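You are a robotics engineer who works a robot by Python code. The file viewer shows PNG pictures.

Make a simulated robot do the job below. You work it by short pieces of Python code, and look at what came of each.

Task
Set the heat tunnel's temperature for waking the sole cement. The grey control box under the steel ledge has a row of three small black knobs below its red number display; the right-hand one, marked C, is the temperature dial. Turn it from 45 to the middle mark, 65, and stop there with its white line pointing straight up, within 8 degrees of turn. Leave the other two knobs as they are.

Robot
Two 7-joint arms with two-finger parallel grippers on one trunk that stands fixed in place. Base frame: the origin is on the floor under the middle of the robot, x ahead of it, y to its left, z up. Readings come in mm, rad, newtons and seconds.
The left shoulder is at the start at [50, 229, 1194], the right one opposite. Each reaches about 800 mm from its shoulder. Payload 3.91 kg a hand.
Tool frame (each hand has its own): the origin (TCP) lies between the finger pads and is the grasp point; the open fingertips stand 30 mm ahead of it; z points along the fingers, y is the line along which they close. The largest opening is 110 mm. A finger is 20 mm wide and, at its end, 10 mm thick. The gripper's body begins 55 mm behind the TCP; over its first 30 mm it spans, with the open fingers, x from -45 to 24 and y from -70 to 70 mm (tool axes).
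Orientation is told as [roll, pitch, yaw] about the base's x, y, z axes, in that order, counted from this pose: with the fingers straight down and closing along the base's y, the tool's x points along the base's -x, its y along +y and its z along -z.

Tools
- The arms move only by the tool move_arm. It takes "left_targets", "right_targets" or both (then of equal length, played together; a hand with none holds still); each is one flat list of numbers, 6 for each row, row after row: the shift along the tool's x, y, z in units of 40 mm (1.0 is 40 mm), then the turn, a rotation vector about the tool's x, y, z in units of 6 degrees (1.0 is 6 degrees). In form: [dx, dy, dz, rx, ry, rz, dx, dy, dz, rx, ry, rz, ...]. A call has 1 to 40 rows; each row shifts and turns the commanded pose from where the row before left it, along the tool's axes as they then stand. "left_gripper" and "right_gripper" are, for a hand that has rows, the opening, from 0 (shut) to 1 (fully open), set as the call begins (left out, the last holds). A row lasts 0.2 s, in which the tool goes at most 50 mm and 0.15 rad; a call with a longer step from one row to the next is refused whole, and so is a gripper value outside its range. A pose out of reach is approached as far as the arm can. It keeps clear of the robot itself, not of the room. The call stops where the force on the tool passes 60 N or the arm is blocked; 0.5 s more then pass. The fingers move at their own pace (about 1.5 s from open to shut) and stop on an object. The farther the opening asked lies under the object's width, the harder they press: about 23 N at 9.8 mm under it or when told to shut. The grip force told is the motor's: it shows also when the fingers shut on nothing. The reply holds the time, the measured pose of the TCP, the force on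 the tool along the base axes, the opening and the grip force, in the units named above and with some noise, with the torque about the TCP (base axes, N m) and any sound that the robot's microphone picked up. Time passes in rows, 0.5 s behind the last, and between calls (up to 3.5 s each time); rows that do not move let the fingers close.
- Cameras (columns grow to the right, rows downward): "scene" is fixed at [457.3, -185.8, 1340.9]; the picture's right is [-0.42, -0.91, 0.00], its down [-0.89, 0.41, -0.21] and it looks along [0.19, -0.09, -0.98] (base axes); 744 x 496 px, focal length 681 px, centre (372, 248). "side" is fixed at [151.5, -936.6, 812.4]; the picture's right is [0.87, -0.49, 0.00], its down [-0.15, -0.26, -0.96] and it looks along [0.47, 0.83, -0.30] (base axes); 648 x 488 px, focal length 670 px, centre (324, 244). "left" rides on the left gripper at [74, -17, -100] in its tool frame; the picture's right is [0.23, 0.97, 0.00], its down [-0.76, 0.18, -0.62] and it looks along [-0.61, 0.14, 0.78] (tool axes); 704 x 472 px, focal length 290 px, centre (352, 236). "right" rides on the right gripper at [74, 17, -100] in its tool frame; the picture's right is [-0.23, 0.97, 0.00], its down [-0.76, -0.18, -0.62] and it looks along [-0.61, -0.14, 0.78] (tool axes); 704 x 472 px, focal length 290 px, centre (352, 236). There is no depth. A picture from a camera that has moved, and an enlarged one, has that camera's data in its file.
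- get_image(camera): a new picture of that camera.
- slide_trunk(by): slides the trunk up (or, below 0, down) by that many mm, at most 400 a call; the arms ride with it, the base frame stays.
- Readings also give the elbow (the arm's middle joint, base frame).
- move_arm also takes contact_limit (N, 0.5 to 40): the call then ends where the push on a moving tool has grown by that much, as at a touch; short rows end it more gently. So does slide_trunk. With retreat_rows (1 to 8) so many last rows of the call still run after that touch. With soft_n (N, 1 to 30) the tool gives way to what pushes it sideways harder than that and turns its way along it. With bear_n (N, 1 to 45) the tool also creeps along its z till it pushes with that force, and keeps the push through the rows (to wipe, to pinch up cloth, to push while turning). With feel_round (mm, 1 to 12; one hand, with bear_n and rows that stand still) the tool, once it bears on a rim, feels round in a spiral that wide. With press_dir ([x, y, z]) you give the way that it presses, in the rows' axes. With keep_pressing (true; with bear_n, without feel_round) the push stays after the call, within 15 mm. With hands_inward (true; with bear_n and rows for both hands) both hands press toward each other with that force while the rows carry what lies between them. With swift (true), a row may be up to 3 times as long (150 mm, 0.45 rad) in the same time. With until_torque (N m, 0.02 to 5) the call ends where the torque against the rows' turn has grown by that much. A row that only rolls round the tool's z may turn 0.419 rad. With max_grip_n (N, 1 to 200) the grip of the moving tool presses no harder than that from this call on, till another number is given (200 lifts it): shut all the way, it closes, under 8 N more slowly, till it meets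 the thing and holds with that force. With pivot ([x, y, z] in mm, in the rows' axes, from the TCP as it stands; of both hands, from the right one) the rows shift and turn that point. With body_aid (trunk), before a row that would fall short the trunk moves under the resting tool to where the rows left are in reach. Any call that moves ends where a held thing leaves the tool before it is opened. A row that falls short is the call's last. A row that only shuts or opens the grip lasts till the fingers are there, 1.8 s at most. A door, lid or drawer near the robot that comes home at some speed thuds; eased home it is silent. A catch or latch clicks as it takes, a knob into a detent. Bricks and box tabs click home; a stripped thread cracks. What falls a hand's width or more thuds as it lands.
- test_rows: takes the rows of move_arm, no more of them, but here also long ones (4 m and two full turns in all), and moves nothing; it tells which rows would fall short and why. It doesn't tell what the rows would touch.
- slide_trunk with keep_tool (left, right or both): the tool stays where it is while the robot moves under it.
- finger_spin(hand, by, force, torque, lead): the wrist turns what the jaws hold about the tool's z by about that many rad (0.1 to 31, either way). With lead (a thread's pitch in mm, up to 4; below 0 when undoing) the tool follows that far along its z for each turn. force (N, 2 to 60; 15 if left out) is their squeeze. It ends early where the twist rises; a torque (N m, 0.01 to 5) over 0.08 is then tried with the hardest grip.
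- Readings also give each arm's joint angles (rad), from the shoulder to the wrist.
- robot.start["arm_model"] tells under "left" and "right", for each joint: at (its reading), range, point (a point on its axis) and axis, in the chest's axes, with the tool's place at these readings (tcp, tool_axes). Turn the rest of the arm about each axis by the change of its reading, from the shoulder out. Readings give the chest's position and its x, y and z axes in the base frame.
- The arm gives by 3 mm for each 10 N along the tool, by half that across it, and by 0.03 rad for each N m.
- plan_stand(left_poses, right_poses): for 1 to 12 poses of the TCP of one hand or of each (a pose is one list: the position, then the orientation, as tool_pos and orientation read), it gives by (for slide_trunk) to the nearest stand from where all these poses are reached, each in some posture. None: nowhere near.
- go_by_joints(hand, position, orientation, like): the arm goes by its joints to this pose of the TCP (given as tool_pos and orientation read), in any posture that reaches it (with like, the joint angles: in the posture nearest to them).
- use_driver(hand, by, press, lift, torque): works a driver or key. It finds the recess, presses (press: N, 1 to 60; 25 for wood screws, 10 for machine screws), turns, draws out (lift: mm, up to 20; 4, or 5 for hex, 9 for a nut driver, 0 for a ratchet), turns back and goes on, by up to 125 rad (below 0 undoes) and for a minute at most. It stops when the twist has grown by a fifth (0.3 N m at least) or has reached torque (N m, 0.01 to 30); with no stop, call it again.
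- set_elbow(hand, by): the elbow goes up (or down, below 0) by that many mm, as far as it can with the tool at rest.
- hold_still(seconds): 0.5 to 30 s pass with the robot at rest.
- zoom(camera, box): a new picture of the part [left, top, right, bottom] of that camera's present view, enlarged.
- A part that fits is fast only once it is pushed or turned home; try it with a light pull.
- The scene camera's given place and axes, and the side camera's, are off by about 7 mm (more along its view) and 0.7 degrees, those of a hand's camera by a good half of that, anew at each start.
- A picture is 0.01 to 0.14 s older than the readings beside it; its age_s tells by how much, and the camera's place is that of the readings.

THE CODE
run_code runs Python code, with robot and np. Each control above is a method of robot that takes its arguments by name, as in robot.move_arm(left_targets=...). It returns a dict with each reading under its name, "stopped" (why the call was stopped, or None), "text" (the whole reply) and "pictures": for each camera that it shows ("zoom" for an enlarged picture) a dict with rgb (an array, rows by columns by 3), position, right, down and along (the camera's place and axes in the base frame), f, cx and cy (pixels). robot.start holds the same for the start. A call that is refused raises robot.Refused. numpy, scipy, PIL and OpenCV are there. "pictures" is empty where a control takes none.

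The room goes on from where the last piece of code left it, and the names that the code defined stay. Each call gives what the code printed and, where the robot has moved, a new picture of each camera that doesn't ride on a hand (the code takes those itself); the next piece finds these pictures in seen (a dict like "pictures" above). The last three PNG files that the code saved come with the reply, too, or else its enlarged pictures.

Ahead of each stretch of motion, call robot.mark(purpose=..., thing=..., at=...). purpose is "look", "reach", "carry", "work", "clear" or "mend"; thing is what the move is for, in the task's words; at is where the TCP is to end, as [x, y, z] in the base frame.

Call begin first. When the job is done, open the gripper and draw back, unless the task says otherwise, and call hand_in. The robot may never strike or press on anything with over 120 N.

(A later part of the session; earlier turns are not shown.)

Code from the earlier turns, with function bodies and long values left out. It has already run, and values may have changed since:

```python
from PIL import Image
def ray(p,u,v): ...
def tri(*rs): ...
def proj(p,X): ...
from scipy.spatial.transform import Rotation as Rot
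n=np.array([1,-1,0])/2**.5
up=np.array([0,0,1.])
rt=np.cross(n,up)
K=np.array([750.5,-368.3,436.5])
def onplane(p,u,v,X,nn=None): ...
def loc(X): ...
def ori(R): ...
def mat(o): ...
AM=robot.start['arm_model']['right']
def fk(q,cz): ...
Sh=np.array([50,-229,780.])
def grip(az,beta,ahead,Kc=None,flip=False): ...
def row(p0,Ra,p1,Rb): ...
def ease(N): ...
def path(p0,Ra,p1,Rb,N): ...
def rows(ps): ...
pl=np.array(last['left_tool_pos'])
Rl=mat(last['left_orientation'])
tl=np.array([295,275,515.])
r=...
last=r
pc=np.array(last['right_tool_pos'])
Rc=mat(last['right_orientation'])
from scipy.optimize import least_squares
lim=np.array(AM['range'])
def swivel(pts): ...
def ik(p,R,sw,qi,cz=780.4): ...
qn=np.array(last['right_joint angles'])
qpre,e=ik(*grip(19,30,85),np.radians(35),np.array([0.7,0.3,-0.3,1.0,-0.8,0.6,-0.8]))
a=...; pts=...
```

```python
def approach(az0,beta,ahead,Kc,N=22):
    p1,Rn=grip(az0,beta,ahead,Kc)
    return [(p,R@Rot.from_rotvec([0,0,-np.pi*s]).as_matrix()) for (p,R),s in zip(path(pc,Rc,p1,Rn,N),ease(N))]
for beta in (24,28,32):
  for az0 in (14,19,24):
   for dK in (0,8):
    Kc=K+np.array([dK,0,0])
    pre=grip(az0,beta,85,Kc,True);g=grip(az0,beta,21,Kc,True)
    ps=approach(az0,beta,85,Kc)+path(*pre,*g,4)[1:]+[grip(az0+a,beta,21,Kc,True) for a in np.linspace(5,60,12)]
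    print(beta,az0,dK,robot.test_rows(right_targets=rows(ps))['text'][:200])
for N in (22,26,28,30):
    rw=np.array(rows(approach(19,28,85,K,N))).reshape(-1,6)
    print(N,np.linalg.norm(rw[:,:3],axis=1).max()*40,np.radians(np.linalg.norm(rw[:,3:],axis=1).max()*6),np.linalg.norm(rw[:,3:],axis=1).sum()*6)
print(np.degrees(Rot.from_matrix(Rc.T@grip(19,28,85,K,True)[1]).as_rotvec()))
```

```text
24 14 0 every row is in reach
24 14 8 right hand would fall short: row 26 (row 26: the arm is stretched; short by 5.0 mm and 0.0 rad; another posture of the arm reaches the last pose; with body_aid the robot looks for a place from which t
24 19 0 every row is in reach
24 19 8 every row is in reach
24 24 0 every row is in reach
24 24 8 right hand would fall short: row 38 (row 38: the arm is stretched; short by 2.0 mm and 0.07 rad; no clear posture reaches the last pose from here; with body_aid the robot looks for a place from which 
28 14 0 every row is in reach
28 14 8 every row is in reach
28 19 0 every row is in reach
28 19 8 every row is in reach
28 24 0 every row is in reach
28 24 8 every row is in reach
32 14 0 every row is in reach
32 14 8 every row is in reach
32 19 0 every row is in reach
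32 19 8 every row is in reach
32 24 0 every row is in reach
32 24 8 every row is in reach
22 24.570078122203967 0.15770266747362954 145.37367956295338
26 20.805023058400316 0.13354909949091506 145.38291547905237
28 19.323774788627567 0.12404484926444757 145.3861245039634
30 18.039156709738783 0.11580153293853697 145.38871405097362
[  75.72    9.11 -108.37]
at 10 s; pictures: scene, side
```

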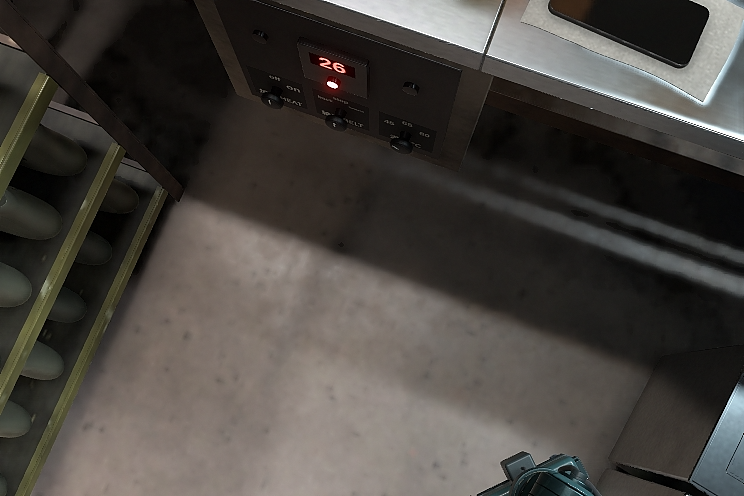

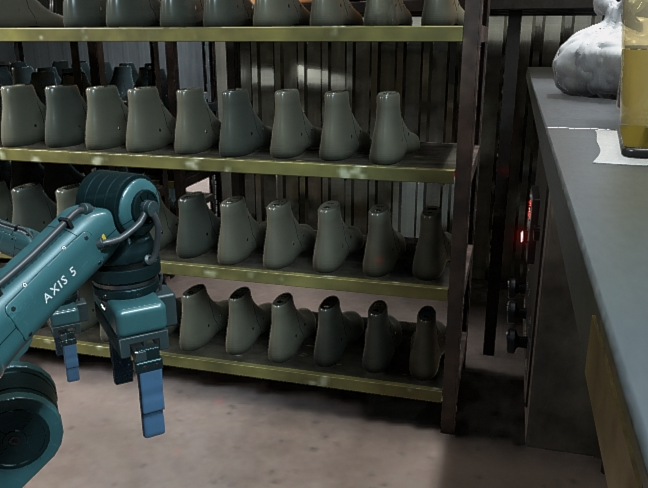

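```python
pre=grip(19,28,85,K,True);g=grip(19,28,21,K,True)
ps=path(pc,Rc,*pre,22)
t=robot.test_rows(right_targets=rows(ps+path(*pre,*g,4)[1:]+[grip(19+a,28,21,K,True) for a in np.linspace(5,60,12)]))['text'];print(t)
if t.startswith('every'):
    robot.mark(purpose='reach',thing='temperature dial (right-hand knob marked C)',at=[float(x) for x in g[0]])
    r=robot.move_arm(right_targets=rows(ps),right_gripper=0.5);print(r['text']);last=r;cmd=pre
    print(pre[0],ori(pre[1]))
    H2=robot.get_image(camera='right')['pictures']['right'];Image.fromarray(H2['rgb']).save('right.png')
    u,v=proj(H2,K);print(u,v)
    H2z=robot.zoom(camera='right',box=[int(u-90),int(v-60),int(u+90),int(v+60)])['pictures']['zoom'];Image.fromarray(H2z['rgb']).save('rz.png')
    D2z=robot.zoom(camera='side',box=[420,270,560,375])['pictures']['zoom'];Image.fromarray(D2z['rgb']).save('sz.png')
```

```text
every row is in reach
t: 14.4
left_tool_pos: [295.0, 273.7, 257.4]
left_orientation: [0.001, 0.0, -0.001]
left_contact_force: [-0.3, 0.5, -0.3]
left_wrist_torque: [-0.01, -0.02, 0.02]
left_gripper_width: 109.9
left_gripper_force: 0.1
left_joint angles: [-0.005, 0.773, -0.681, 1.775, 0.599, -1.278, 0.654]
left_elbow: [65.3, 435.5, 549.5]
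right_tool_pos: [688.2, -323.1, 472.9]
right_orientation: [-0.634, 0.989, 1.806]
right_contact_force: [-0.1, -0.5, 0.5]
right_wrist_torque: [-0.02, -0.03, -0.03]
right_gripper_width: 55.1
right_gripper_force: 0.0
right_joint angles: [1.145, 0.513, -1.559, 1.058, 0.112, -1.096, -1.019]
right_elbow: [307.1, -363.3, 665.7]
right joints allow a turn about the tool's z of: [4.712, -2.443]
trunk travel left (down, up): [-2.0, 501.0]
chest position: [-0.2, 0.4, 781.4]
chest axes: [[1.0, 0.0, 0.0], [0.0, 1.0, 0.0], [0.0, 0.0, 1.0]]
[ 688.24 -324.42  474.23] [-0.63  0.99  1.81]
351.7240042945761 148.41420133207424
at 14 s; pictures: scene, side, right.png, rz.png, sz.png
```

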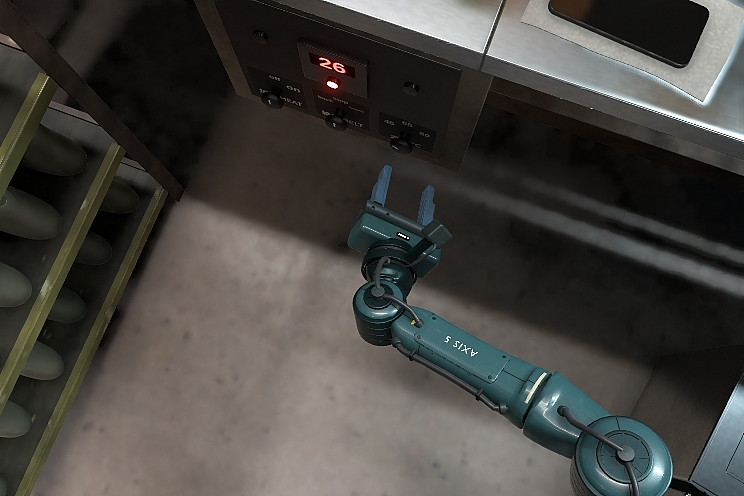

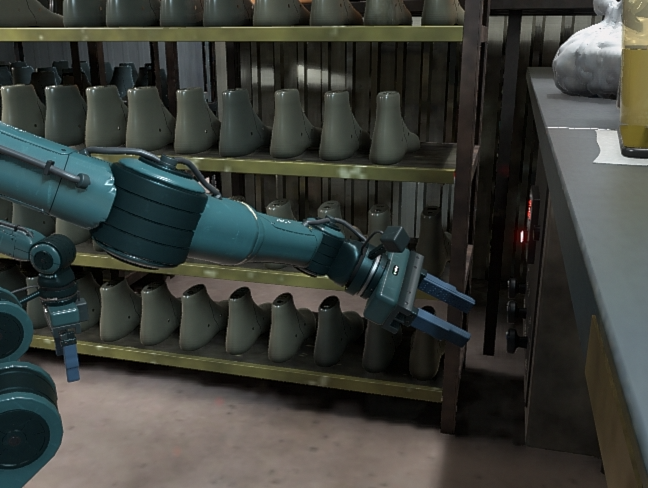

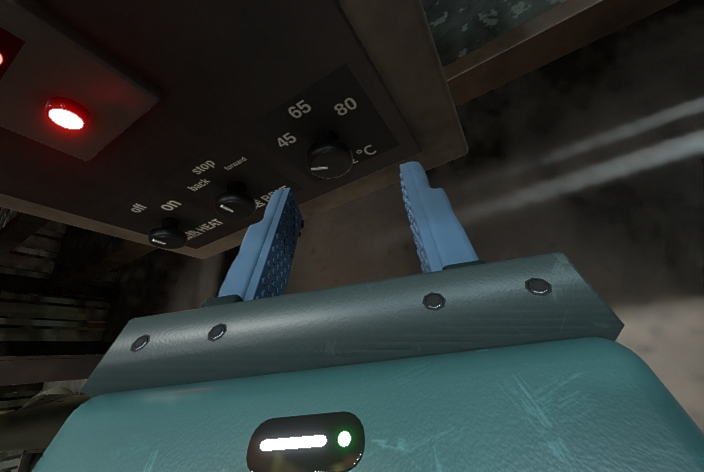

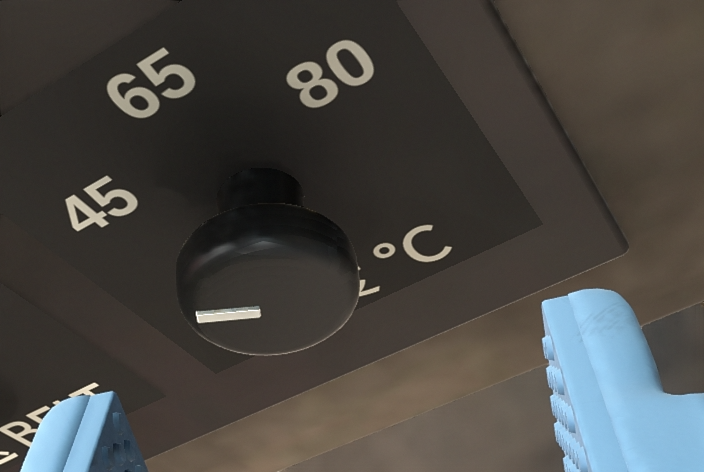

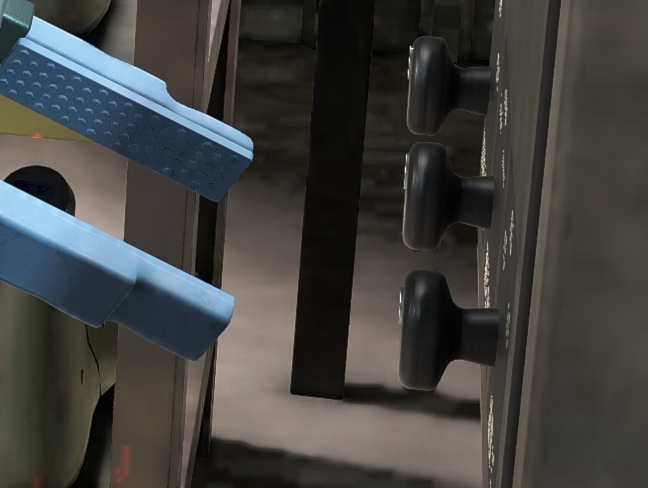

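```python
from PIL import ImageDraw
pm=np.array(last['right_tool_pos']);Rm=mat(last['right_orientation'])
def tips(pm,Rm,w): return {(sx,sy):pm+Rm@np.array([10*sx,w/2*sy,30]) for sx in(1,-1) for sy in (1,-1)}
def show(P,pts,name,gamma=0.7):
    im=Image.fromarray((255*(P['rgb']/255.)**gamma).astype(np.uint8));d=ImageDraw.Draw(im)
    for k,X in pts.items():
        u,v=proj(P,X);d.ellipse([u-2,v-2,u+2,v+2],fill='red');d.text((u+4,v),str(k),fill='yellow');print(name,k,round(u,1),round(v,1))
    im.save(name+'.png')
T=tips(pm,Rm,55);T['K']=K
S2z=robot.zoom(camera='scene',box=[345,110,480,200])['pictures']['zoom']
H2y=robot.zoom(camera='right',box=[260,115,440,235])['pictures']['zoom']
show(S2z,T,'a');show(D2z,T,'b');show(H2y,T,'c')
```

```text
a (1, 1) 395.2 368.0
a (1, -1) 197.0 274.6
a (-1, 1) 356.8 415.0
a (-1, -1) 161.3 323.9
a K 312.6 190.9
b (1, 1) 253.3 292.9
b (1, -1) 268.3 160.4
b (-1, 1) 215.5 336.5
b (-1, -1) 232.1 203.7
b K 419.7 331.9
c (1, 1) 554.8 192.6
c (1, -1) 136.1 281.8
c (-1, 1) 573.0 327.9
c (-1, -1) 185.0 403.8
c K 358.7 132.1
at 14 s; pictures: a.png, b.png, c.png
```

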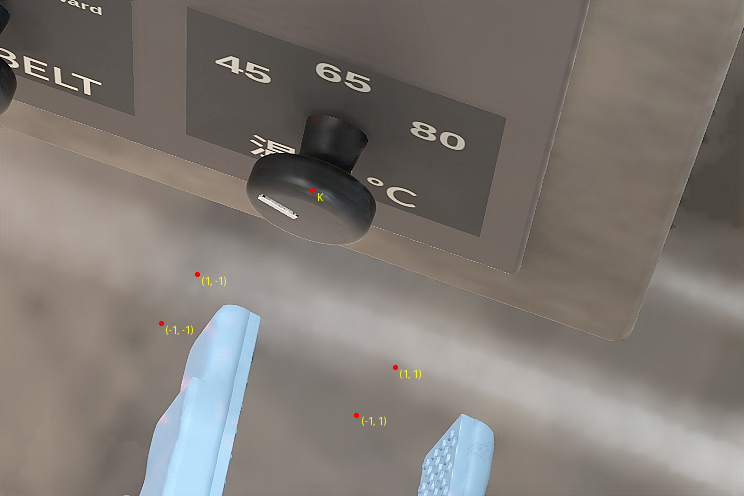

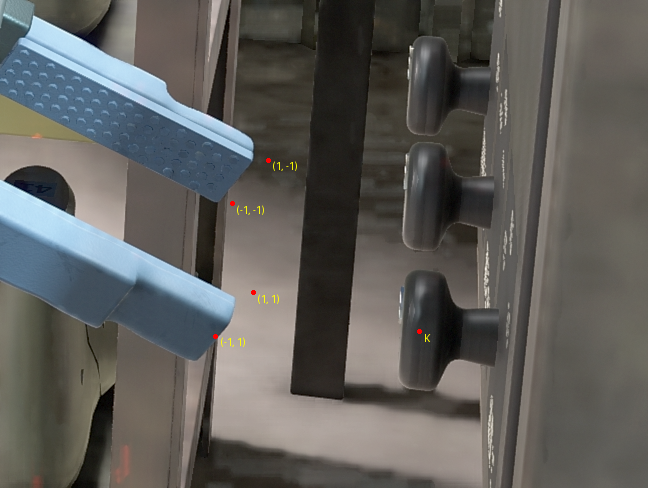

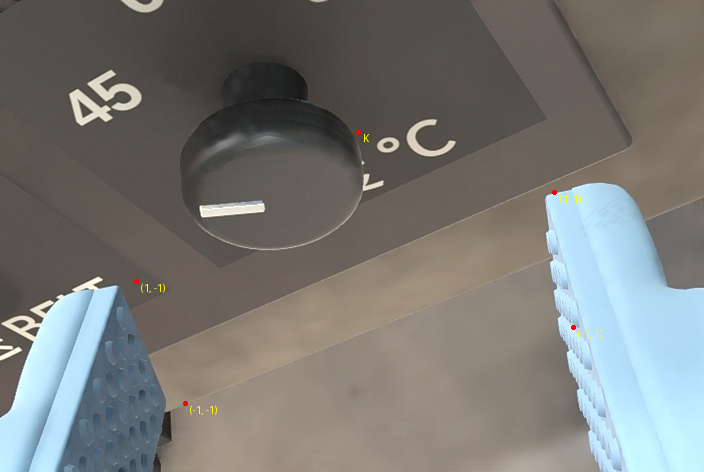

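```python
def corr(P,du,dv,fref):
    Q=dict(P);Q['cx']=P['cx']+du*P['f']/fref;Q['cy']=P['cy']+dv*P['f']/fref;return Q
fS,fD,fH=S2z['f'],D2z['f'],H2y['f']
cS=lambda P:corr(P,65,44,fS);cD=lambda P:corr(P,-14,-1,fD);cH=lambda P:corr(P,-13.5,2,fH)
rs=[ray(cS(S2z),311.5,198),ray(cD(D2z),426,330),ray(cH(H2y),272,173)]
K2,e=tri(*rs);print(K2,e,loc(K2))
print(tri(rs[0],rs[1]),tri(rs[1],rs[2]))
print('diam',119/fD*((K2-D2z['position'])@D2z['along']),183/fH*((K2-H2y['position'])@H2y['along']))
li,e=tri(ray(cS(S2z),297,216),ray(cH(H2y),264,207),ray(cD(D2z),399,323));print('line inner',li,e,loc(li)-loc(K2))
print('plate corner',tri(ray(cS(S2z),481,237),ray(cH(H2y),546,118)))
print('base',loc(onplane(cD(D2z),497,336,K2,rt))-loc(K2))
F2=K2-7.8*n
a=onplane(cH(H2y),200,212,F2);b=onplane(cH(H2y),264,208,F2)
print(loc(a)-loc(K2),loc(b)-loc(K2),np.degrees(np.arctan2((a-b)@rt,(a-b)@up)))
B2=K2+19*n
cs=[onplane(cH(H2y),*uv,B2) for uv in ((222,267),(546,118),(471,0))]
print([loc(c)-loc(K2) for c in cs])
for beta in (28,30,32):
  for ah in (20,22):
    g=grip(19,beta,ah,K2,True)
    print(beta,ah,robot.test_rows(right_targets=rows(path(*cmd,*g,6)+[grip(19+a,beta,ah,K2,True) for a in np.linspace(5,65,13)]))['text'])
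v=Sh-K2;print(np.degrees(np.arctan2(v@rt,v@up)),np.linalg.norm(v))
```

```text
[ 769.04 -358.85  428.68] [np.float64(0.275663682636658), np.float64(0.40539705032098655), np.float64(0.34622663295374034)] [-19.8  -7.8   6.4]
(array([ 769.15, -358.61,  428.45]), [np.float64(0.2648305440412394), np.float64(0.2648305440410528)]) (array([ 768.6 , -359.03,  428.9 ]), [np.float64(0.29055441518954384), np.float64(0.29055441518946395)])
diam 33.91934843705137 33.94506265030904
line inner [ 765.45 -352.62  429.31] [np.float64(0.8790275035026001), np.float64(0.12244319346086575), np.float64(0.9914236562932575)] [-1.9  0.6 -6.9]
plate corner (array([ 754.71, -403.58,  385.58]), [np.float64(0.09799140221232415), np.float64(0.0979914022122199)])
base [ 0.   0.3 19.1]
[-11.2   7.8  -7.8] [-1.4  1.5 -7.8] -57.21027000514129
[array([-39.6, -40.2,  19. ]), array([ 42.6, -40.1,  19. ]), array([42.9, -2.7, 19. ])]
28 20 right hand would fall short: row 5, 6 (row 5: the arm is stretched; short by 4.0 mm and 0.0 rad; no clear posture reaches the last pose from here; with body_aid the robot looks for a place from which the rows are in reach)
28 22 right hand would fall short: row 6 (row 6: the arm is stretched; short by 8.0 mm and 0.0 rad; no clear posture reaches the last pose from here; with body_aid the robot looks for a place from which the rows are in reach)
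30 20 right hand would fall short: row 5, 6 (row 5: the arm is stretched; short by 3.0 mm and 0.0 rad; no clear posture reaches the last pose from here; with body_aid the robot looks for a place from which the rows are in reach)
30 22 right hand would fall short: row 6 (row 6: the arm is stretched; short by 9.0 mm and 0.0 rad; no clear posture reaches the last pose from here; with body_aid the robot looks for a place from which the rows are in reach)
32 20 right hand would fall short: row 6 (row 6: joint 4 at its end (1 is at the shoulder); short by 10.0 mm and 0.0 rad; no clear posture reaches the last pose from here; with body_aid the robot looks for a place from which the rows are in reach)
32 22 right hand would fall short: row 6 (row 6: the arm is stretched; short by 8.0 mm and 0.0 rad; no clear posture reaches the last pose from here; with body_aid the robot looks for a place from which the rows are in reach)
49.86084029573065 810.7434427288777
at 14 s; pictures: scene, side
```

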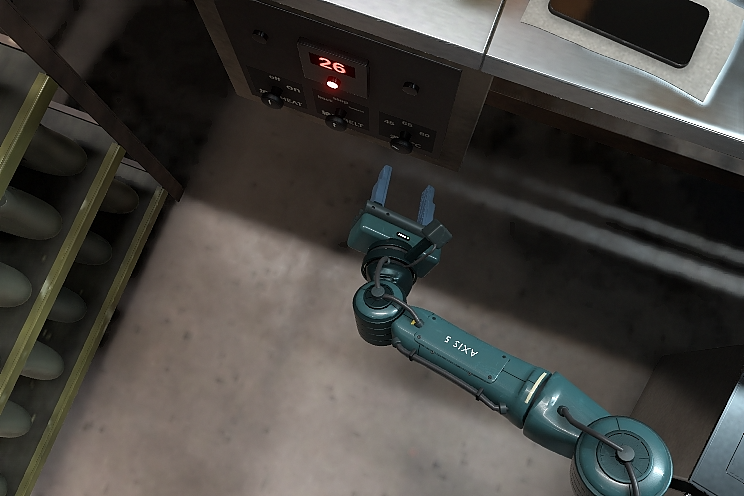

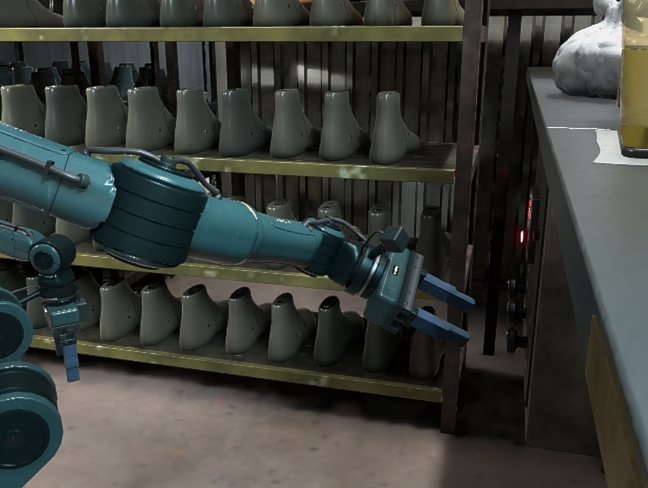

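```python
G=K2-0.5*n
def grip2(az,beta,eps,ahead,Kc=None):
    Kc=G if Kc is None else Kc
    _,R=grip(az,beta,0,Kc,True)
    w=np.cos(np.radians(az))*up+np.sin(np.radians(az))*rt
    R=Rot.from_rotvec(w*np.radians(eps)).as_matrix()@R
    return Kc-ahead*R[:,2],R
Sh=np.array([50,-229,781.])
wd=lambda p,R:round(float(np.linalg.norm(p-190*R[:,2]-Sh)),1)
print(fk(np.array(last['right_joint angles']),781.4)[0],pm)
for beta in (32,35,38):
  for e0 in (-6,0,4,6,8):
    ps=[grip2(50+30*s,beta,-e0*s,23) for s in np.linspace(-1,1,13)]
    print(beta,e0,[wd(*ps[i]) for i in (0,6,12)],robot.test_rows(right_targets=rows(path(*cmd,*ps[0],8)+ps[1:]))['text'][:120])
```

```text
[ 687.93 -323.61  474.59] [ 688.2 -323.1  472.9]
32 -6 [625.0, 602.4, 625.5] right hand would fall short: row 7, 8 (row 7: the arm is stretched; short by 9.0 mm and 0.017 rad; no clear posture reac
32 0 [615.8, 602.4, 616.2] right hand would fall short: row 8 (row 8: the arm is stretched; short by 5.0 mm and 0.0 rad; no clear posture reaches t
32 4 [610.7, 602.4, 611.0] every row is in reach
32 6 [608.4, 602.4, 608.7] every row is in reach
32 8 [606.4, 602.4, 606.6] every row is in reach
35 -6 [623.5, 600.1, 624.1] right hand would fall short: row 7, 8 (row 7: the arm is stretched; short by 7.0 mm and 0.017 rad; no clear posture reac
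35 0 [614.6, 600.1, 615.0] right hand would fall short: row 8 (row 8: the arm is stretched; short by 4.0 mm and 0.0 rad; no clear posture reaches t
35 4 [609.7, 600.1, 610.0] every row is in reach
35 6 [607.5, 600.1, 607.8] every row is in reach
35 8 [605.5, 600.1, 605.8] every row is in reach
38 -6 [622.8, 598.6, 623.3] right hand would fall short: row 7, 8 (row 7: the arm is stretched; short by 6.0 mm and 0.017 rad; no clear posture reac
38 0 [614.2, 598.6, 614.6] right hand would fall short: row 8 (row 8: joint 4 at its end (1 is at the shoulder); short by 3.0 mm and 0.0 rad; no cl
38 4 [609.4, 598.6, 609.8] every row is in reach
38 6 [607.3, 598.6, 607.7] every row is in reach
38 8 [605.4, 598.6, 605.7] every row is in reach
at 14 s; pictures: scene, side
```

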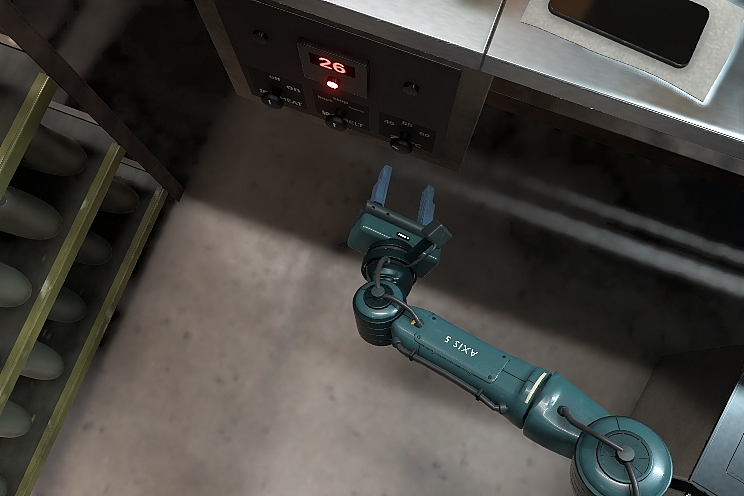

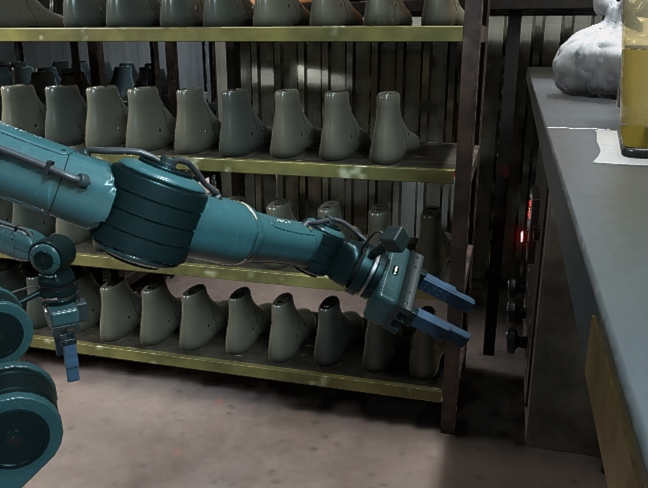

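```python
BETA,E0,AH=35,7,23
turn=lambda a:grip2(20+a,BETA,E0*(30-a)/30,AH)
g=turn(0)
ctrl=g[0]-52*g[1][:,2]
rv=Rot.from_matrix(Rm.T@g[1]).as_rotvec()
ps=[((1-s)**2*pm+2*s*(1-s)*ctrl+s*s*g[0],Rm@Rot.from_rotvec(rv*(1-(1-s)**2)).as_matrix()) for s in ease(10)]
def clear(p,R,w):
    pts=np.array([[x,sy*(w/2+y),z] for x in np.linspace(-10,10,9) for y in (0,5,10) for sy in (1,-1) for z in np.linspace(-10,30,21)])
    X=pts@R.T+p-K2;ax=X@n;rad=np.linalg.norm(X-np.outer(ax,n),axis=1)
    return round(np.hypot(np.maximum(rad-17,0),np.maximum(abs(ax)-7.5,0)).min(),1),round(19-ax.max(),1)
cl=[clear(*x,49.5) for x in ps];print(cl);print([clear(*turn(a),34) for a in (0,30,60)])
t=robot.test_rows(right_targets=rows(ps+[turn(a) for a in range(5,66,5)]))['text'];print(t)
if min(c[0] for c in cl)>4 and min(c[1] for c in cl)>3:
    robot.mark(purpose='reach',thing='temperature dial (right-hand knob marked C)',at=[float(x) for x in g[0]])
    r=robot.move_arm(right_targets=rows(ps),right_gripper=0.45,contact_limit=8);print(r['text']);last=r;cmd=g
    print(g[0],ori(g[1]))
    pm3=np.array(r['right_tool_pos']);Rm3=mat(r['right_orientation']);print('knob in tool',Rm3.T@(K2-pm3))
    H3z=robot.zoom(camera='right',box=[250,110,460,250])['pictures']['zoom']
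    D3z=robot.zoom(camera='side',box=[460,300,560,375])['pictures']['zoom']
    S3z=robot.zoom(camera='scene',box=[345,110,465,190])['pictures']['zoom']
    T={'K':K2,'g':pm3+AH*Rm3[:,2]}
    show(cS(S3z),T,'a');show(cD(D3z),T,'b');show(cH(H3z),T,'c')
```

```text
[(np.float64(53.2), np.float64(70.2)), (np.float64(51.1), np.float64(67.7)), (np.float64(47.6), np.float64(63.5)), (np.float64(42.4), np.float64(57.6)), (np.float64(35.6), np.float64(50.1)), (np.float64(27.5), np.float64(41.5)), (np.float64(18.9), np.float64(32.2)), (np.float64(11.3), np.float64(23.0)), (np.float64(7.1), np.float64(14.7)), (np.float64(7.0), np.float64(8.1)), (np.float64(6.9), np.float64(3.9))]
[(np.float64(0.0), np.float64(4.8)), (np.float64(0.0), np.float64(8.0)), (np.float64(0.0), np.float64(4.8))]
every row is in reach
t: 18.1
left_tool_pos: [295.0, 273.7, 257.4]
left_orientation: [0.001, 0.0, -0.001]
left_contact_force: [-0.1, -0.7, 0.6]
left_wrist_torque: [-0.01, -0.01, 0.02]
left_gripper_width: 109.9
left_gripper_force: 0.0
left_joint angles: [-0.005, 0.773, -0.681, 1.775, 0.599, -1.278, 0.654]
left_elbow: [65.3, 435.5, 549.5]
right_tool_pos: [750.0, -349.9, 441.7]
right_orientation: [-0.586, 0.913, 2.002]
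right_contact_force: [0.5, 0.6, 0.7]
right_wrist_torque: [-0.02, 0.03, 0.0]
right_gripper_width: 49.1
right_gripper_force: 0.0
right_joint angles: [1.148, 0.281, -1.536, 0.4, 0.286, -0.524, -1.276]
right_elbow: [328.1, -296.0, 659.7]
right joints allow a turn about the tool's z of: [4.712, -1.92]
trunk travel left (down, up): [-2.0, 501.0]
chest position: [-0.2, 0.4, 781.4]
chest axes: [[1.0, 0.0, 0.0], [0.0, 1.0, 0.0], [0.0, 0.0, 1.0]]
[ 750.75 -349.99  440.29] [-0.59  0.92  2.  ]
knob in tool [-0.46  0.14 24.74]
a K 351.2 223.5
a g 351.6 226.6
b K 339.3 266.4
b g 333.9 260.9
c K 324.8 308.1
c g 323.0 311.9
at 18 s; pictures: scene, side, a.png, b.png, c.png
```

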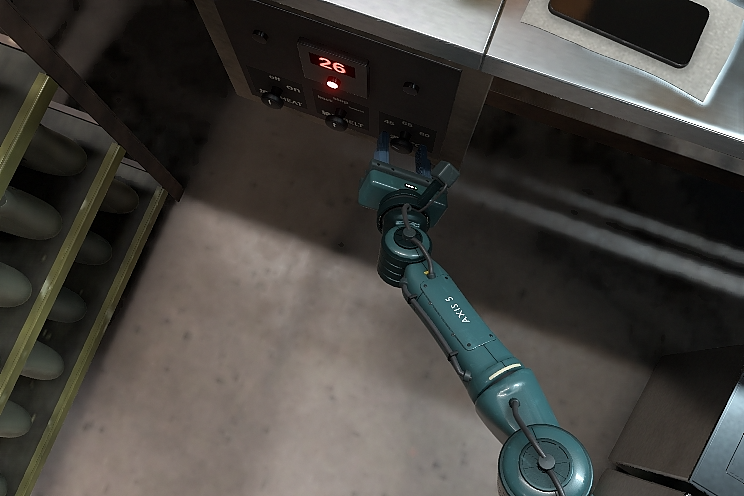

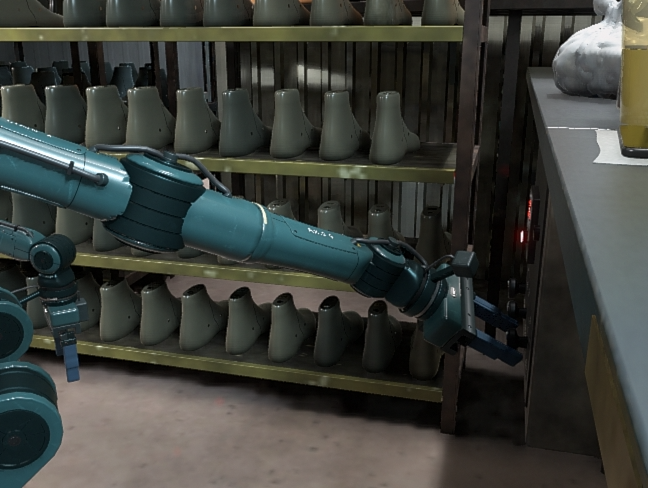

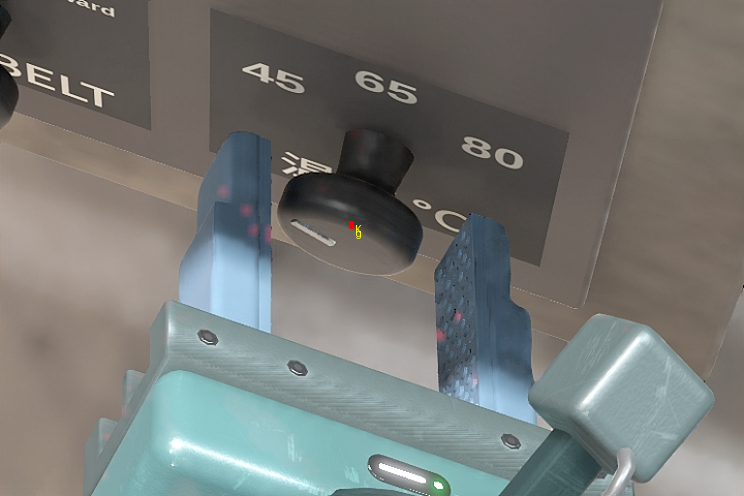

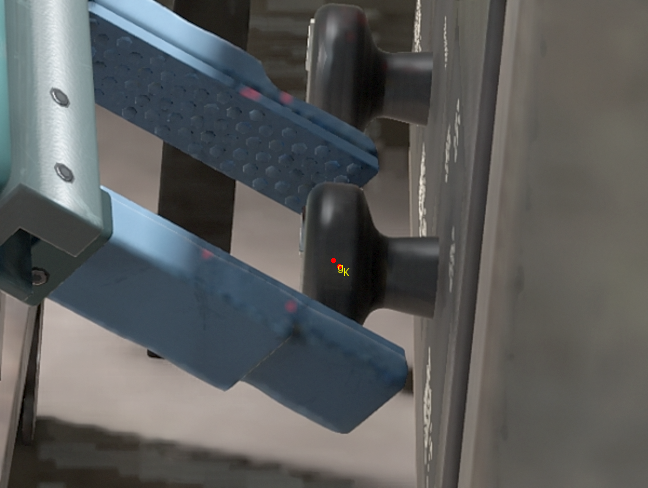

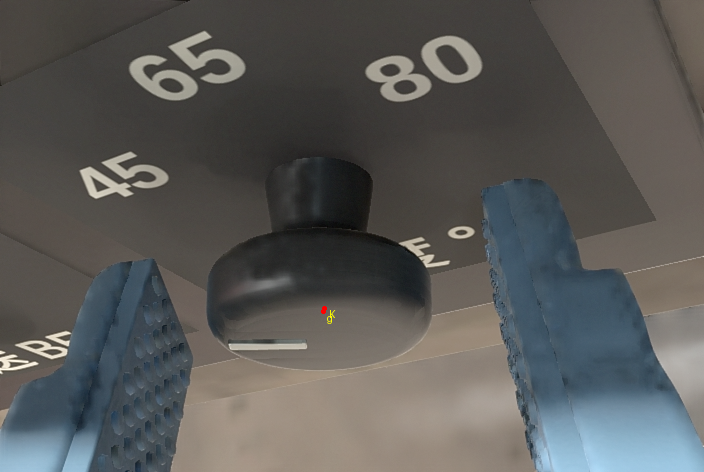

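```python
r=robot.move_arm(right_targets=[0.]*6,right_gripper=0.0);last=r
print('\n'.join(l for l in r['text'].split('\n') if not l.startswith('left')))
H4z=robot.zoom(camera='right',box=[250,110,460,250])['pictures']['zoom']
D4z=robot.zoom(camera='side',box=[460,300,560,375])['pictures']['zoom']
show(D4z,{},'b');show(H4z,{},'c')
print(robot.test_rows(right_targets=rows([turn(60*s) for s in ease(14)]))['text'])
```

```text
t: 18.8
right_tool_pos: [749.4, -349.8, 441.4]
right_orientation: [-0.586, 0.913, 2.002]
right_contact_force: [-0.6, -0.1, 0.6]
right_mean force: [-0.09, -0.26, 0.4]
right_wrist_torque: [0.01, -0.06, 0.06]
right_gripper_width: 33.3
right_gripper_force: 23.6
right_joint angles: [1.148, 0.283, -1.534, 0.401, 0.286, -0.524, -1.276]
right_elbow: [328.1, -296.0, 659.7]
right joints allow a turn about the tool's z of: [4.712, -1.92]
trunk travel left (down, up): [-2.0, 501.0]
chest position: [-0.3, 0.4, 781.4]
chest axes: [[1.0, 0.0, 0.0001], [0.0, 1.0, 0.0], [-0.0001, 0.0, 1.0]]
every row is in reach
at 19 s; pictures: scene, side, b.png, c.png
```

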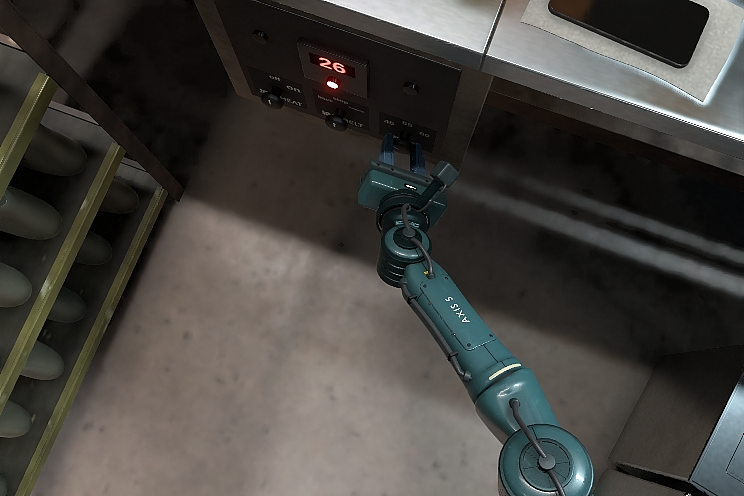

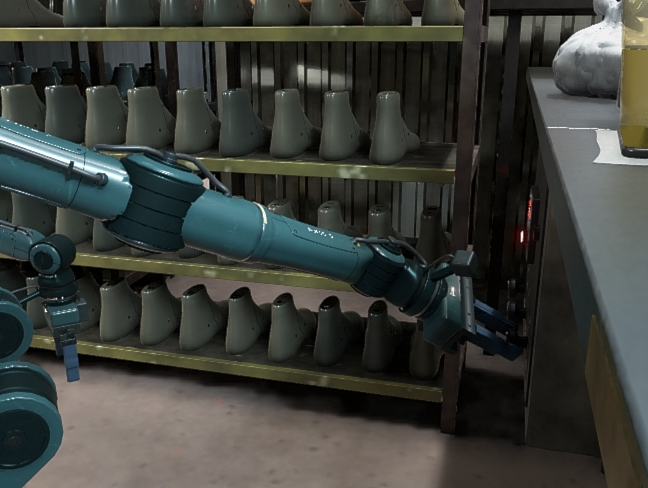

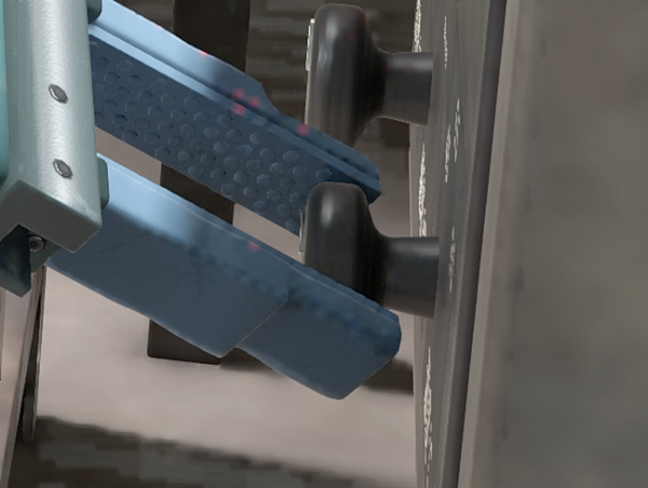

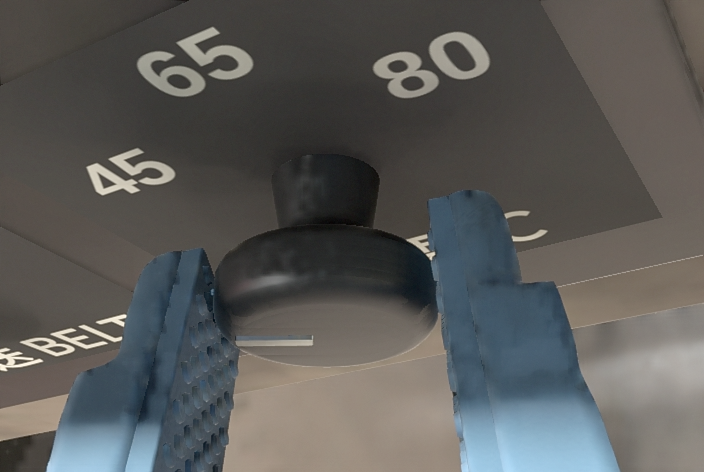

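```python
ps=[turn(60*s) for s in ease(14)]
robot.mark(purpose='work',thing='temperature dial (right-hand knob marked C)',at=[float(x) for x in ps[-1][0]])
r=robot.move_arm(right_targets=rows(ps),until_torque=1.0);last=r;cmd=ps[-1]
brief=lambda r:print('\n'.join(l for l in r['text'].split('\n') if not l.startswith('left')))
brief(r);print(r['stopped'],cmd[0],ori(cmd[1]))
pm5=np.array(r['right_tool_pos']);Rm5=mat(r['right_orientation']);print('knob in tool',Rm5.T@(K2-pm5))
yaz=lambda R:np.degrees(np.arctan2(-R[:,1]@up,R[:,1]@rt))
print('turned',yaz(Rm5)-yaz(Rm3))
H5z=robot.zoom(camera='right',box=[235,95,475,255])['pictures']['zoom']
D5z=robot.zoom(camera='side',box=[460,300,560,375])['pictures']['zoom']
S5z=robot.zoom(camera='scene',box=[345,105,465,185])['pictures']['zoom']
show(S5z,{},'a');show(D5z,{},'b');show(H5z,{},'c')
```

```text
t: 22.1
right_tool_pos: [745.2, -353.5, 434.3]
right_orientation: [-1.371, 0.076, 1.396]
right_contact_force: [3.5, -1.6, -0.4]
right_wrist_torque: [-0.17, -0.17, 0.07]
right_gripper_width: 33.3
right_gripper_force: 23.2
right_joint angles: [0.953, 0.34, -1.197, 0.417, -1.189, -0.358, 0.815]
right_elbow: [295.8, -314.5, 615.4]
right joints allow a turn about the tool's z of: [2.269, -4.014]
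trunk travel left (down, up): [-2.0, 501.0]
chest position: [-0.0, 0.3, 781.4]
chest axes: [[1.0, 0.0, -0.0004], [0.0, 1.0, 0.0001], [0.0004, -0.0001, 1.0]]
heard: click
None [ 746.56 -354.18  433.24] [-1.37  0.07  1.39]
knob in tool [ 0.69  0.73 25.05]
turned 59.94560057441359
at 22 s; pictures: scene, side, a.png, b.png, c.png
```

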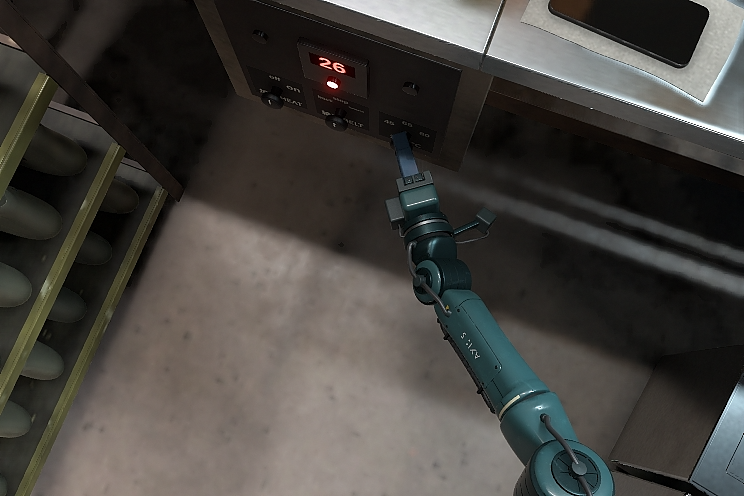

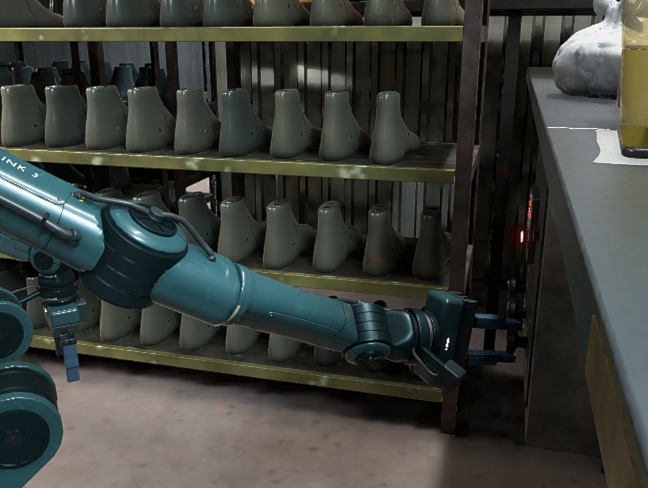

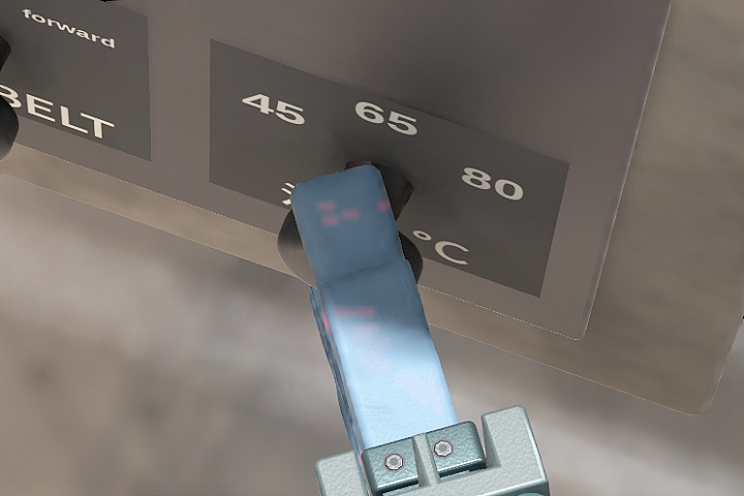

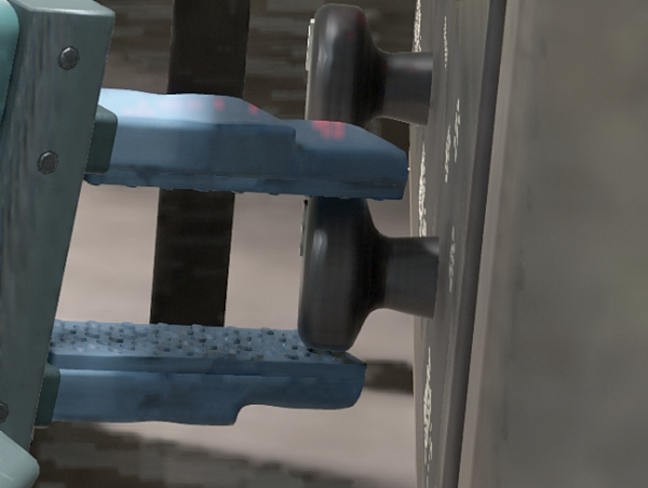

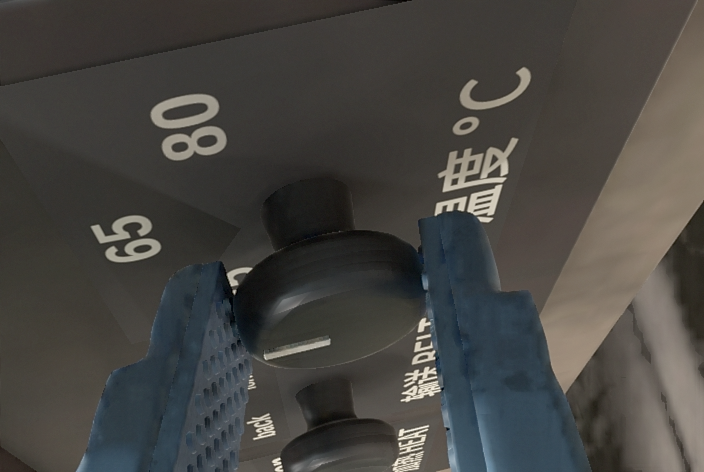

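```python
def ang(P,o,i,X):
    a=onplane(P,*o,X);b=onplane(P,*i,X);return round(float(np.degrees(np.arctan2((a-b)@rt,(a-b)@up))),1),loc(a)-loc(K2),loc(b)-loc(K2)
print('line',ang(cH(H5z),(265,357.5),(330,343.5),F2))
print('plate vertical edge',ang(cH(H5z),(0,86),(412,0),B2))
print('line at the grip, before the turn',ang(cH(H4z),(237,343.5),(313,343),F2))
```

```text
line (3.6, array([ 1. , 15.1, -7.8]), array([ 0.3,  3.9, -7.8]))
plate vertical edge (0.6, array([44. , 39.5, 19. ]), array([ 43.4, -14.9,  19. ]))
line at the grip, before the turn (-59.0, array([-7.1, 12.8, -7.8]), array([ 2.1,  7.2, -7.8]))
at 22 s; pictures: none, as the robot has not moved
```

```python
back=cmd[0]-130*cmd[1][:,2]
robot.mark(purpose='clear',thing='temperature dial (right-hand knob marked C)',at=[float(x) for x in back])
r=robot.move_arm(right_targets=[0.]*6,right_gripper=0.5);print(r['right_gripper_width'],r['right_contact_force'],r['stopped'],r.get('heard'))
if r['right_gripper_width']>45:
    r=robot.move_arm(right_targets=rows(path(*cmd,back,cmd[1],6)),right_gripper=1.0);brief(r);last=r
    H6=robot.get_image(camera='right')['pictures']['right'];u,v=proj(cH(H6),K2)
    H6z=robot.zoom(camera='right',box=[int(u-75),int(v-55),int(u+75),int(v+45)])['pictures']['zoom']
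    S6a=robot.zoom(camera='scene',box=[230,20,470,180])['pictures']['zoom']
    S6b=robot.zoom(camera='scene',box=[360,100,450,160])['pictures']['zoom']
    show(S6a,{},'a',1);show(S6b,{},'b',1);show(H6z,{},'c')
```

```text
55.3 [0.3, 0.4, -0.2] None None
t: 24.5
right_tool_pos: [622.2, -328.9, 458.6]
right_orientation: [-1.368, 0.073, 1.394]
right_contact_force: [-0.6, 0.2, 0.2]
right_wrist_torque: [-0.04, 0.01, 0.01]
right_gripper_width: 109.5
right_gripper_force: 0.0
right_joint angles: [0.677, 0.801, -1.168, 1.435, -0.627, -0.78, 0.218]
right_elbow: [201.7, -440.8, 610.2]
right joints allow a turn about the tool's z of: [3.142, -3.84]
trunk travel left (down, up): [-2.0, 501.0]
chest position: [-0.2, 0.4, 781.7]
chest axes: [[1.0, 0.0, 0.0], [0.0, 1.0, 0.0], [0.0, 0.0, 1.0]]
at 24 s; pictures: scene, side, a.png, b.png, c.png
```

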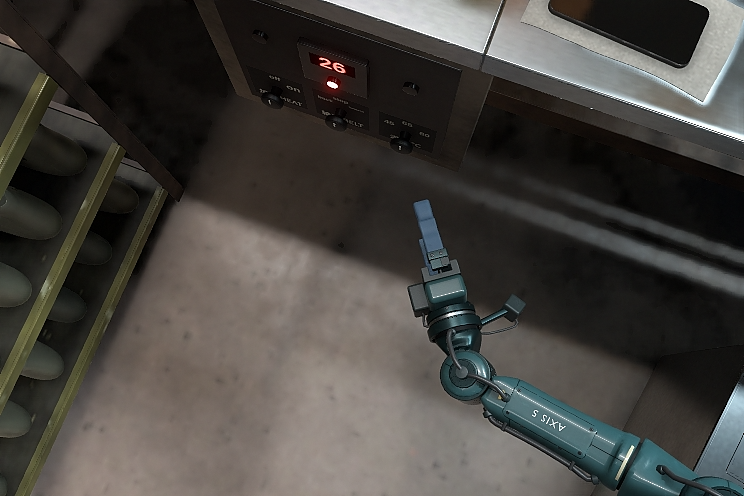

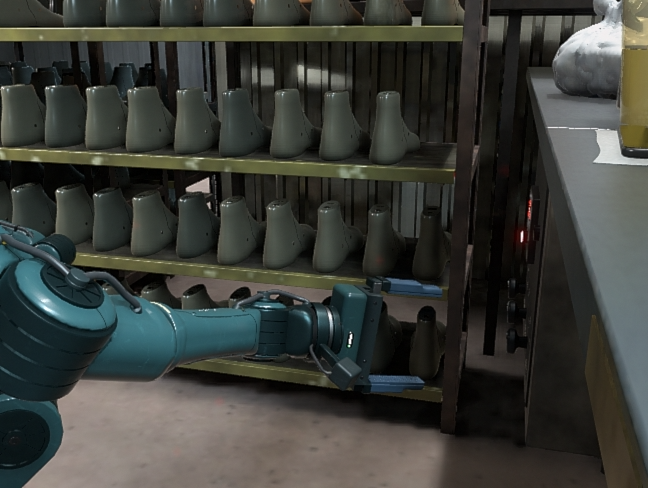

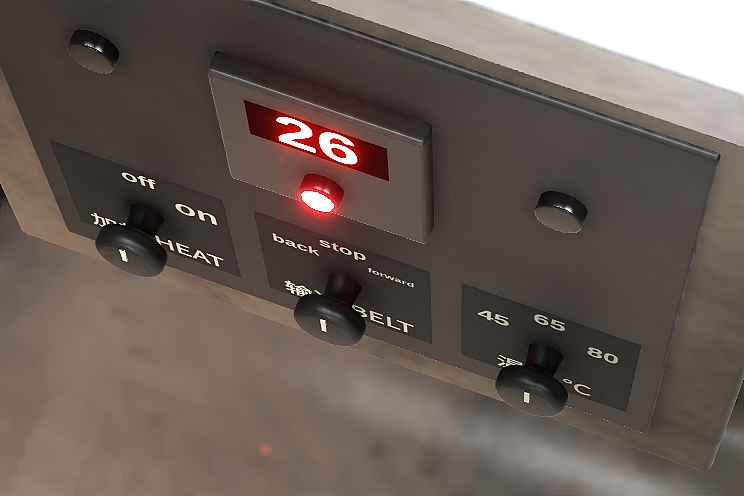

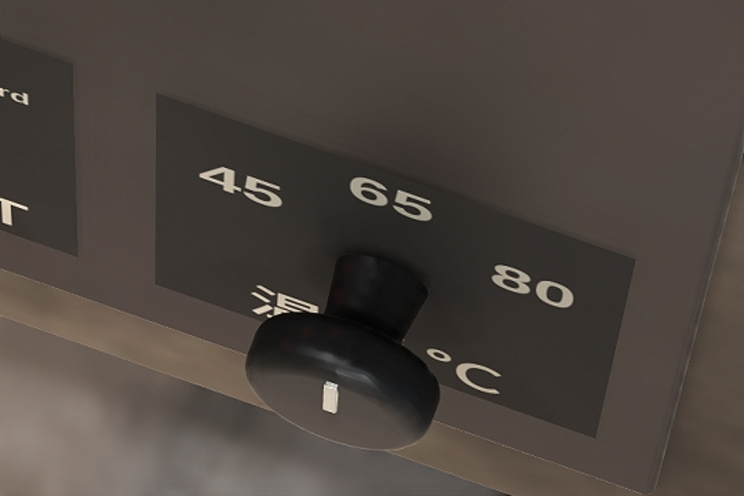

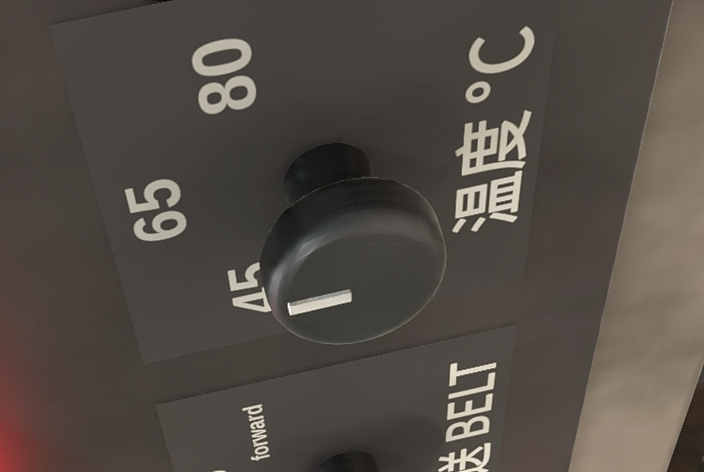

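```python
print('hand',ang(cH(H6z),(289,311.5),(352,298.5),F2))
print('scene',ang(cS(S6b),(330.5,387),(330,411),F2))
```

```text
hand (1.5, array([ 0.1, 14.1, -7.8]), array([-0.2,  2.5, -7.8]))
scene (-0.9, array([-0.1, 15.8, -7.8]), array([ 0. ,  4.8, -7.8]))
at 24 s; pictures: none, as the robot has not moved
```

Request:
hand_in()

```text
Handed in.
```

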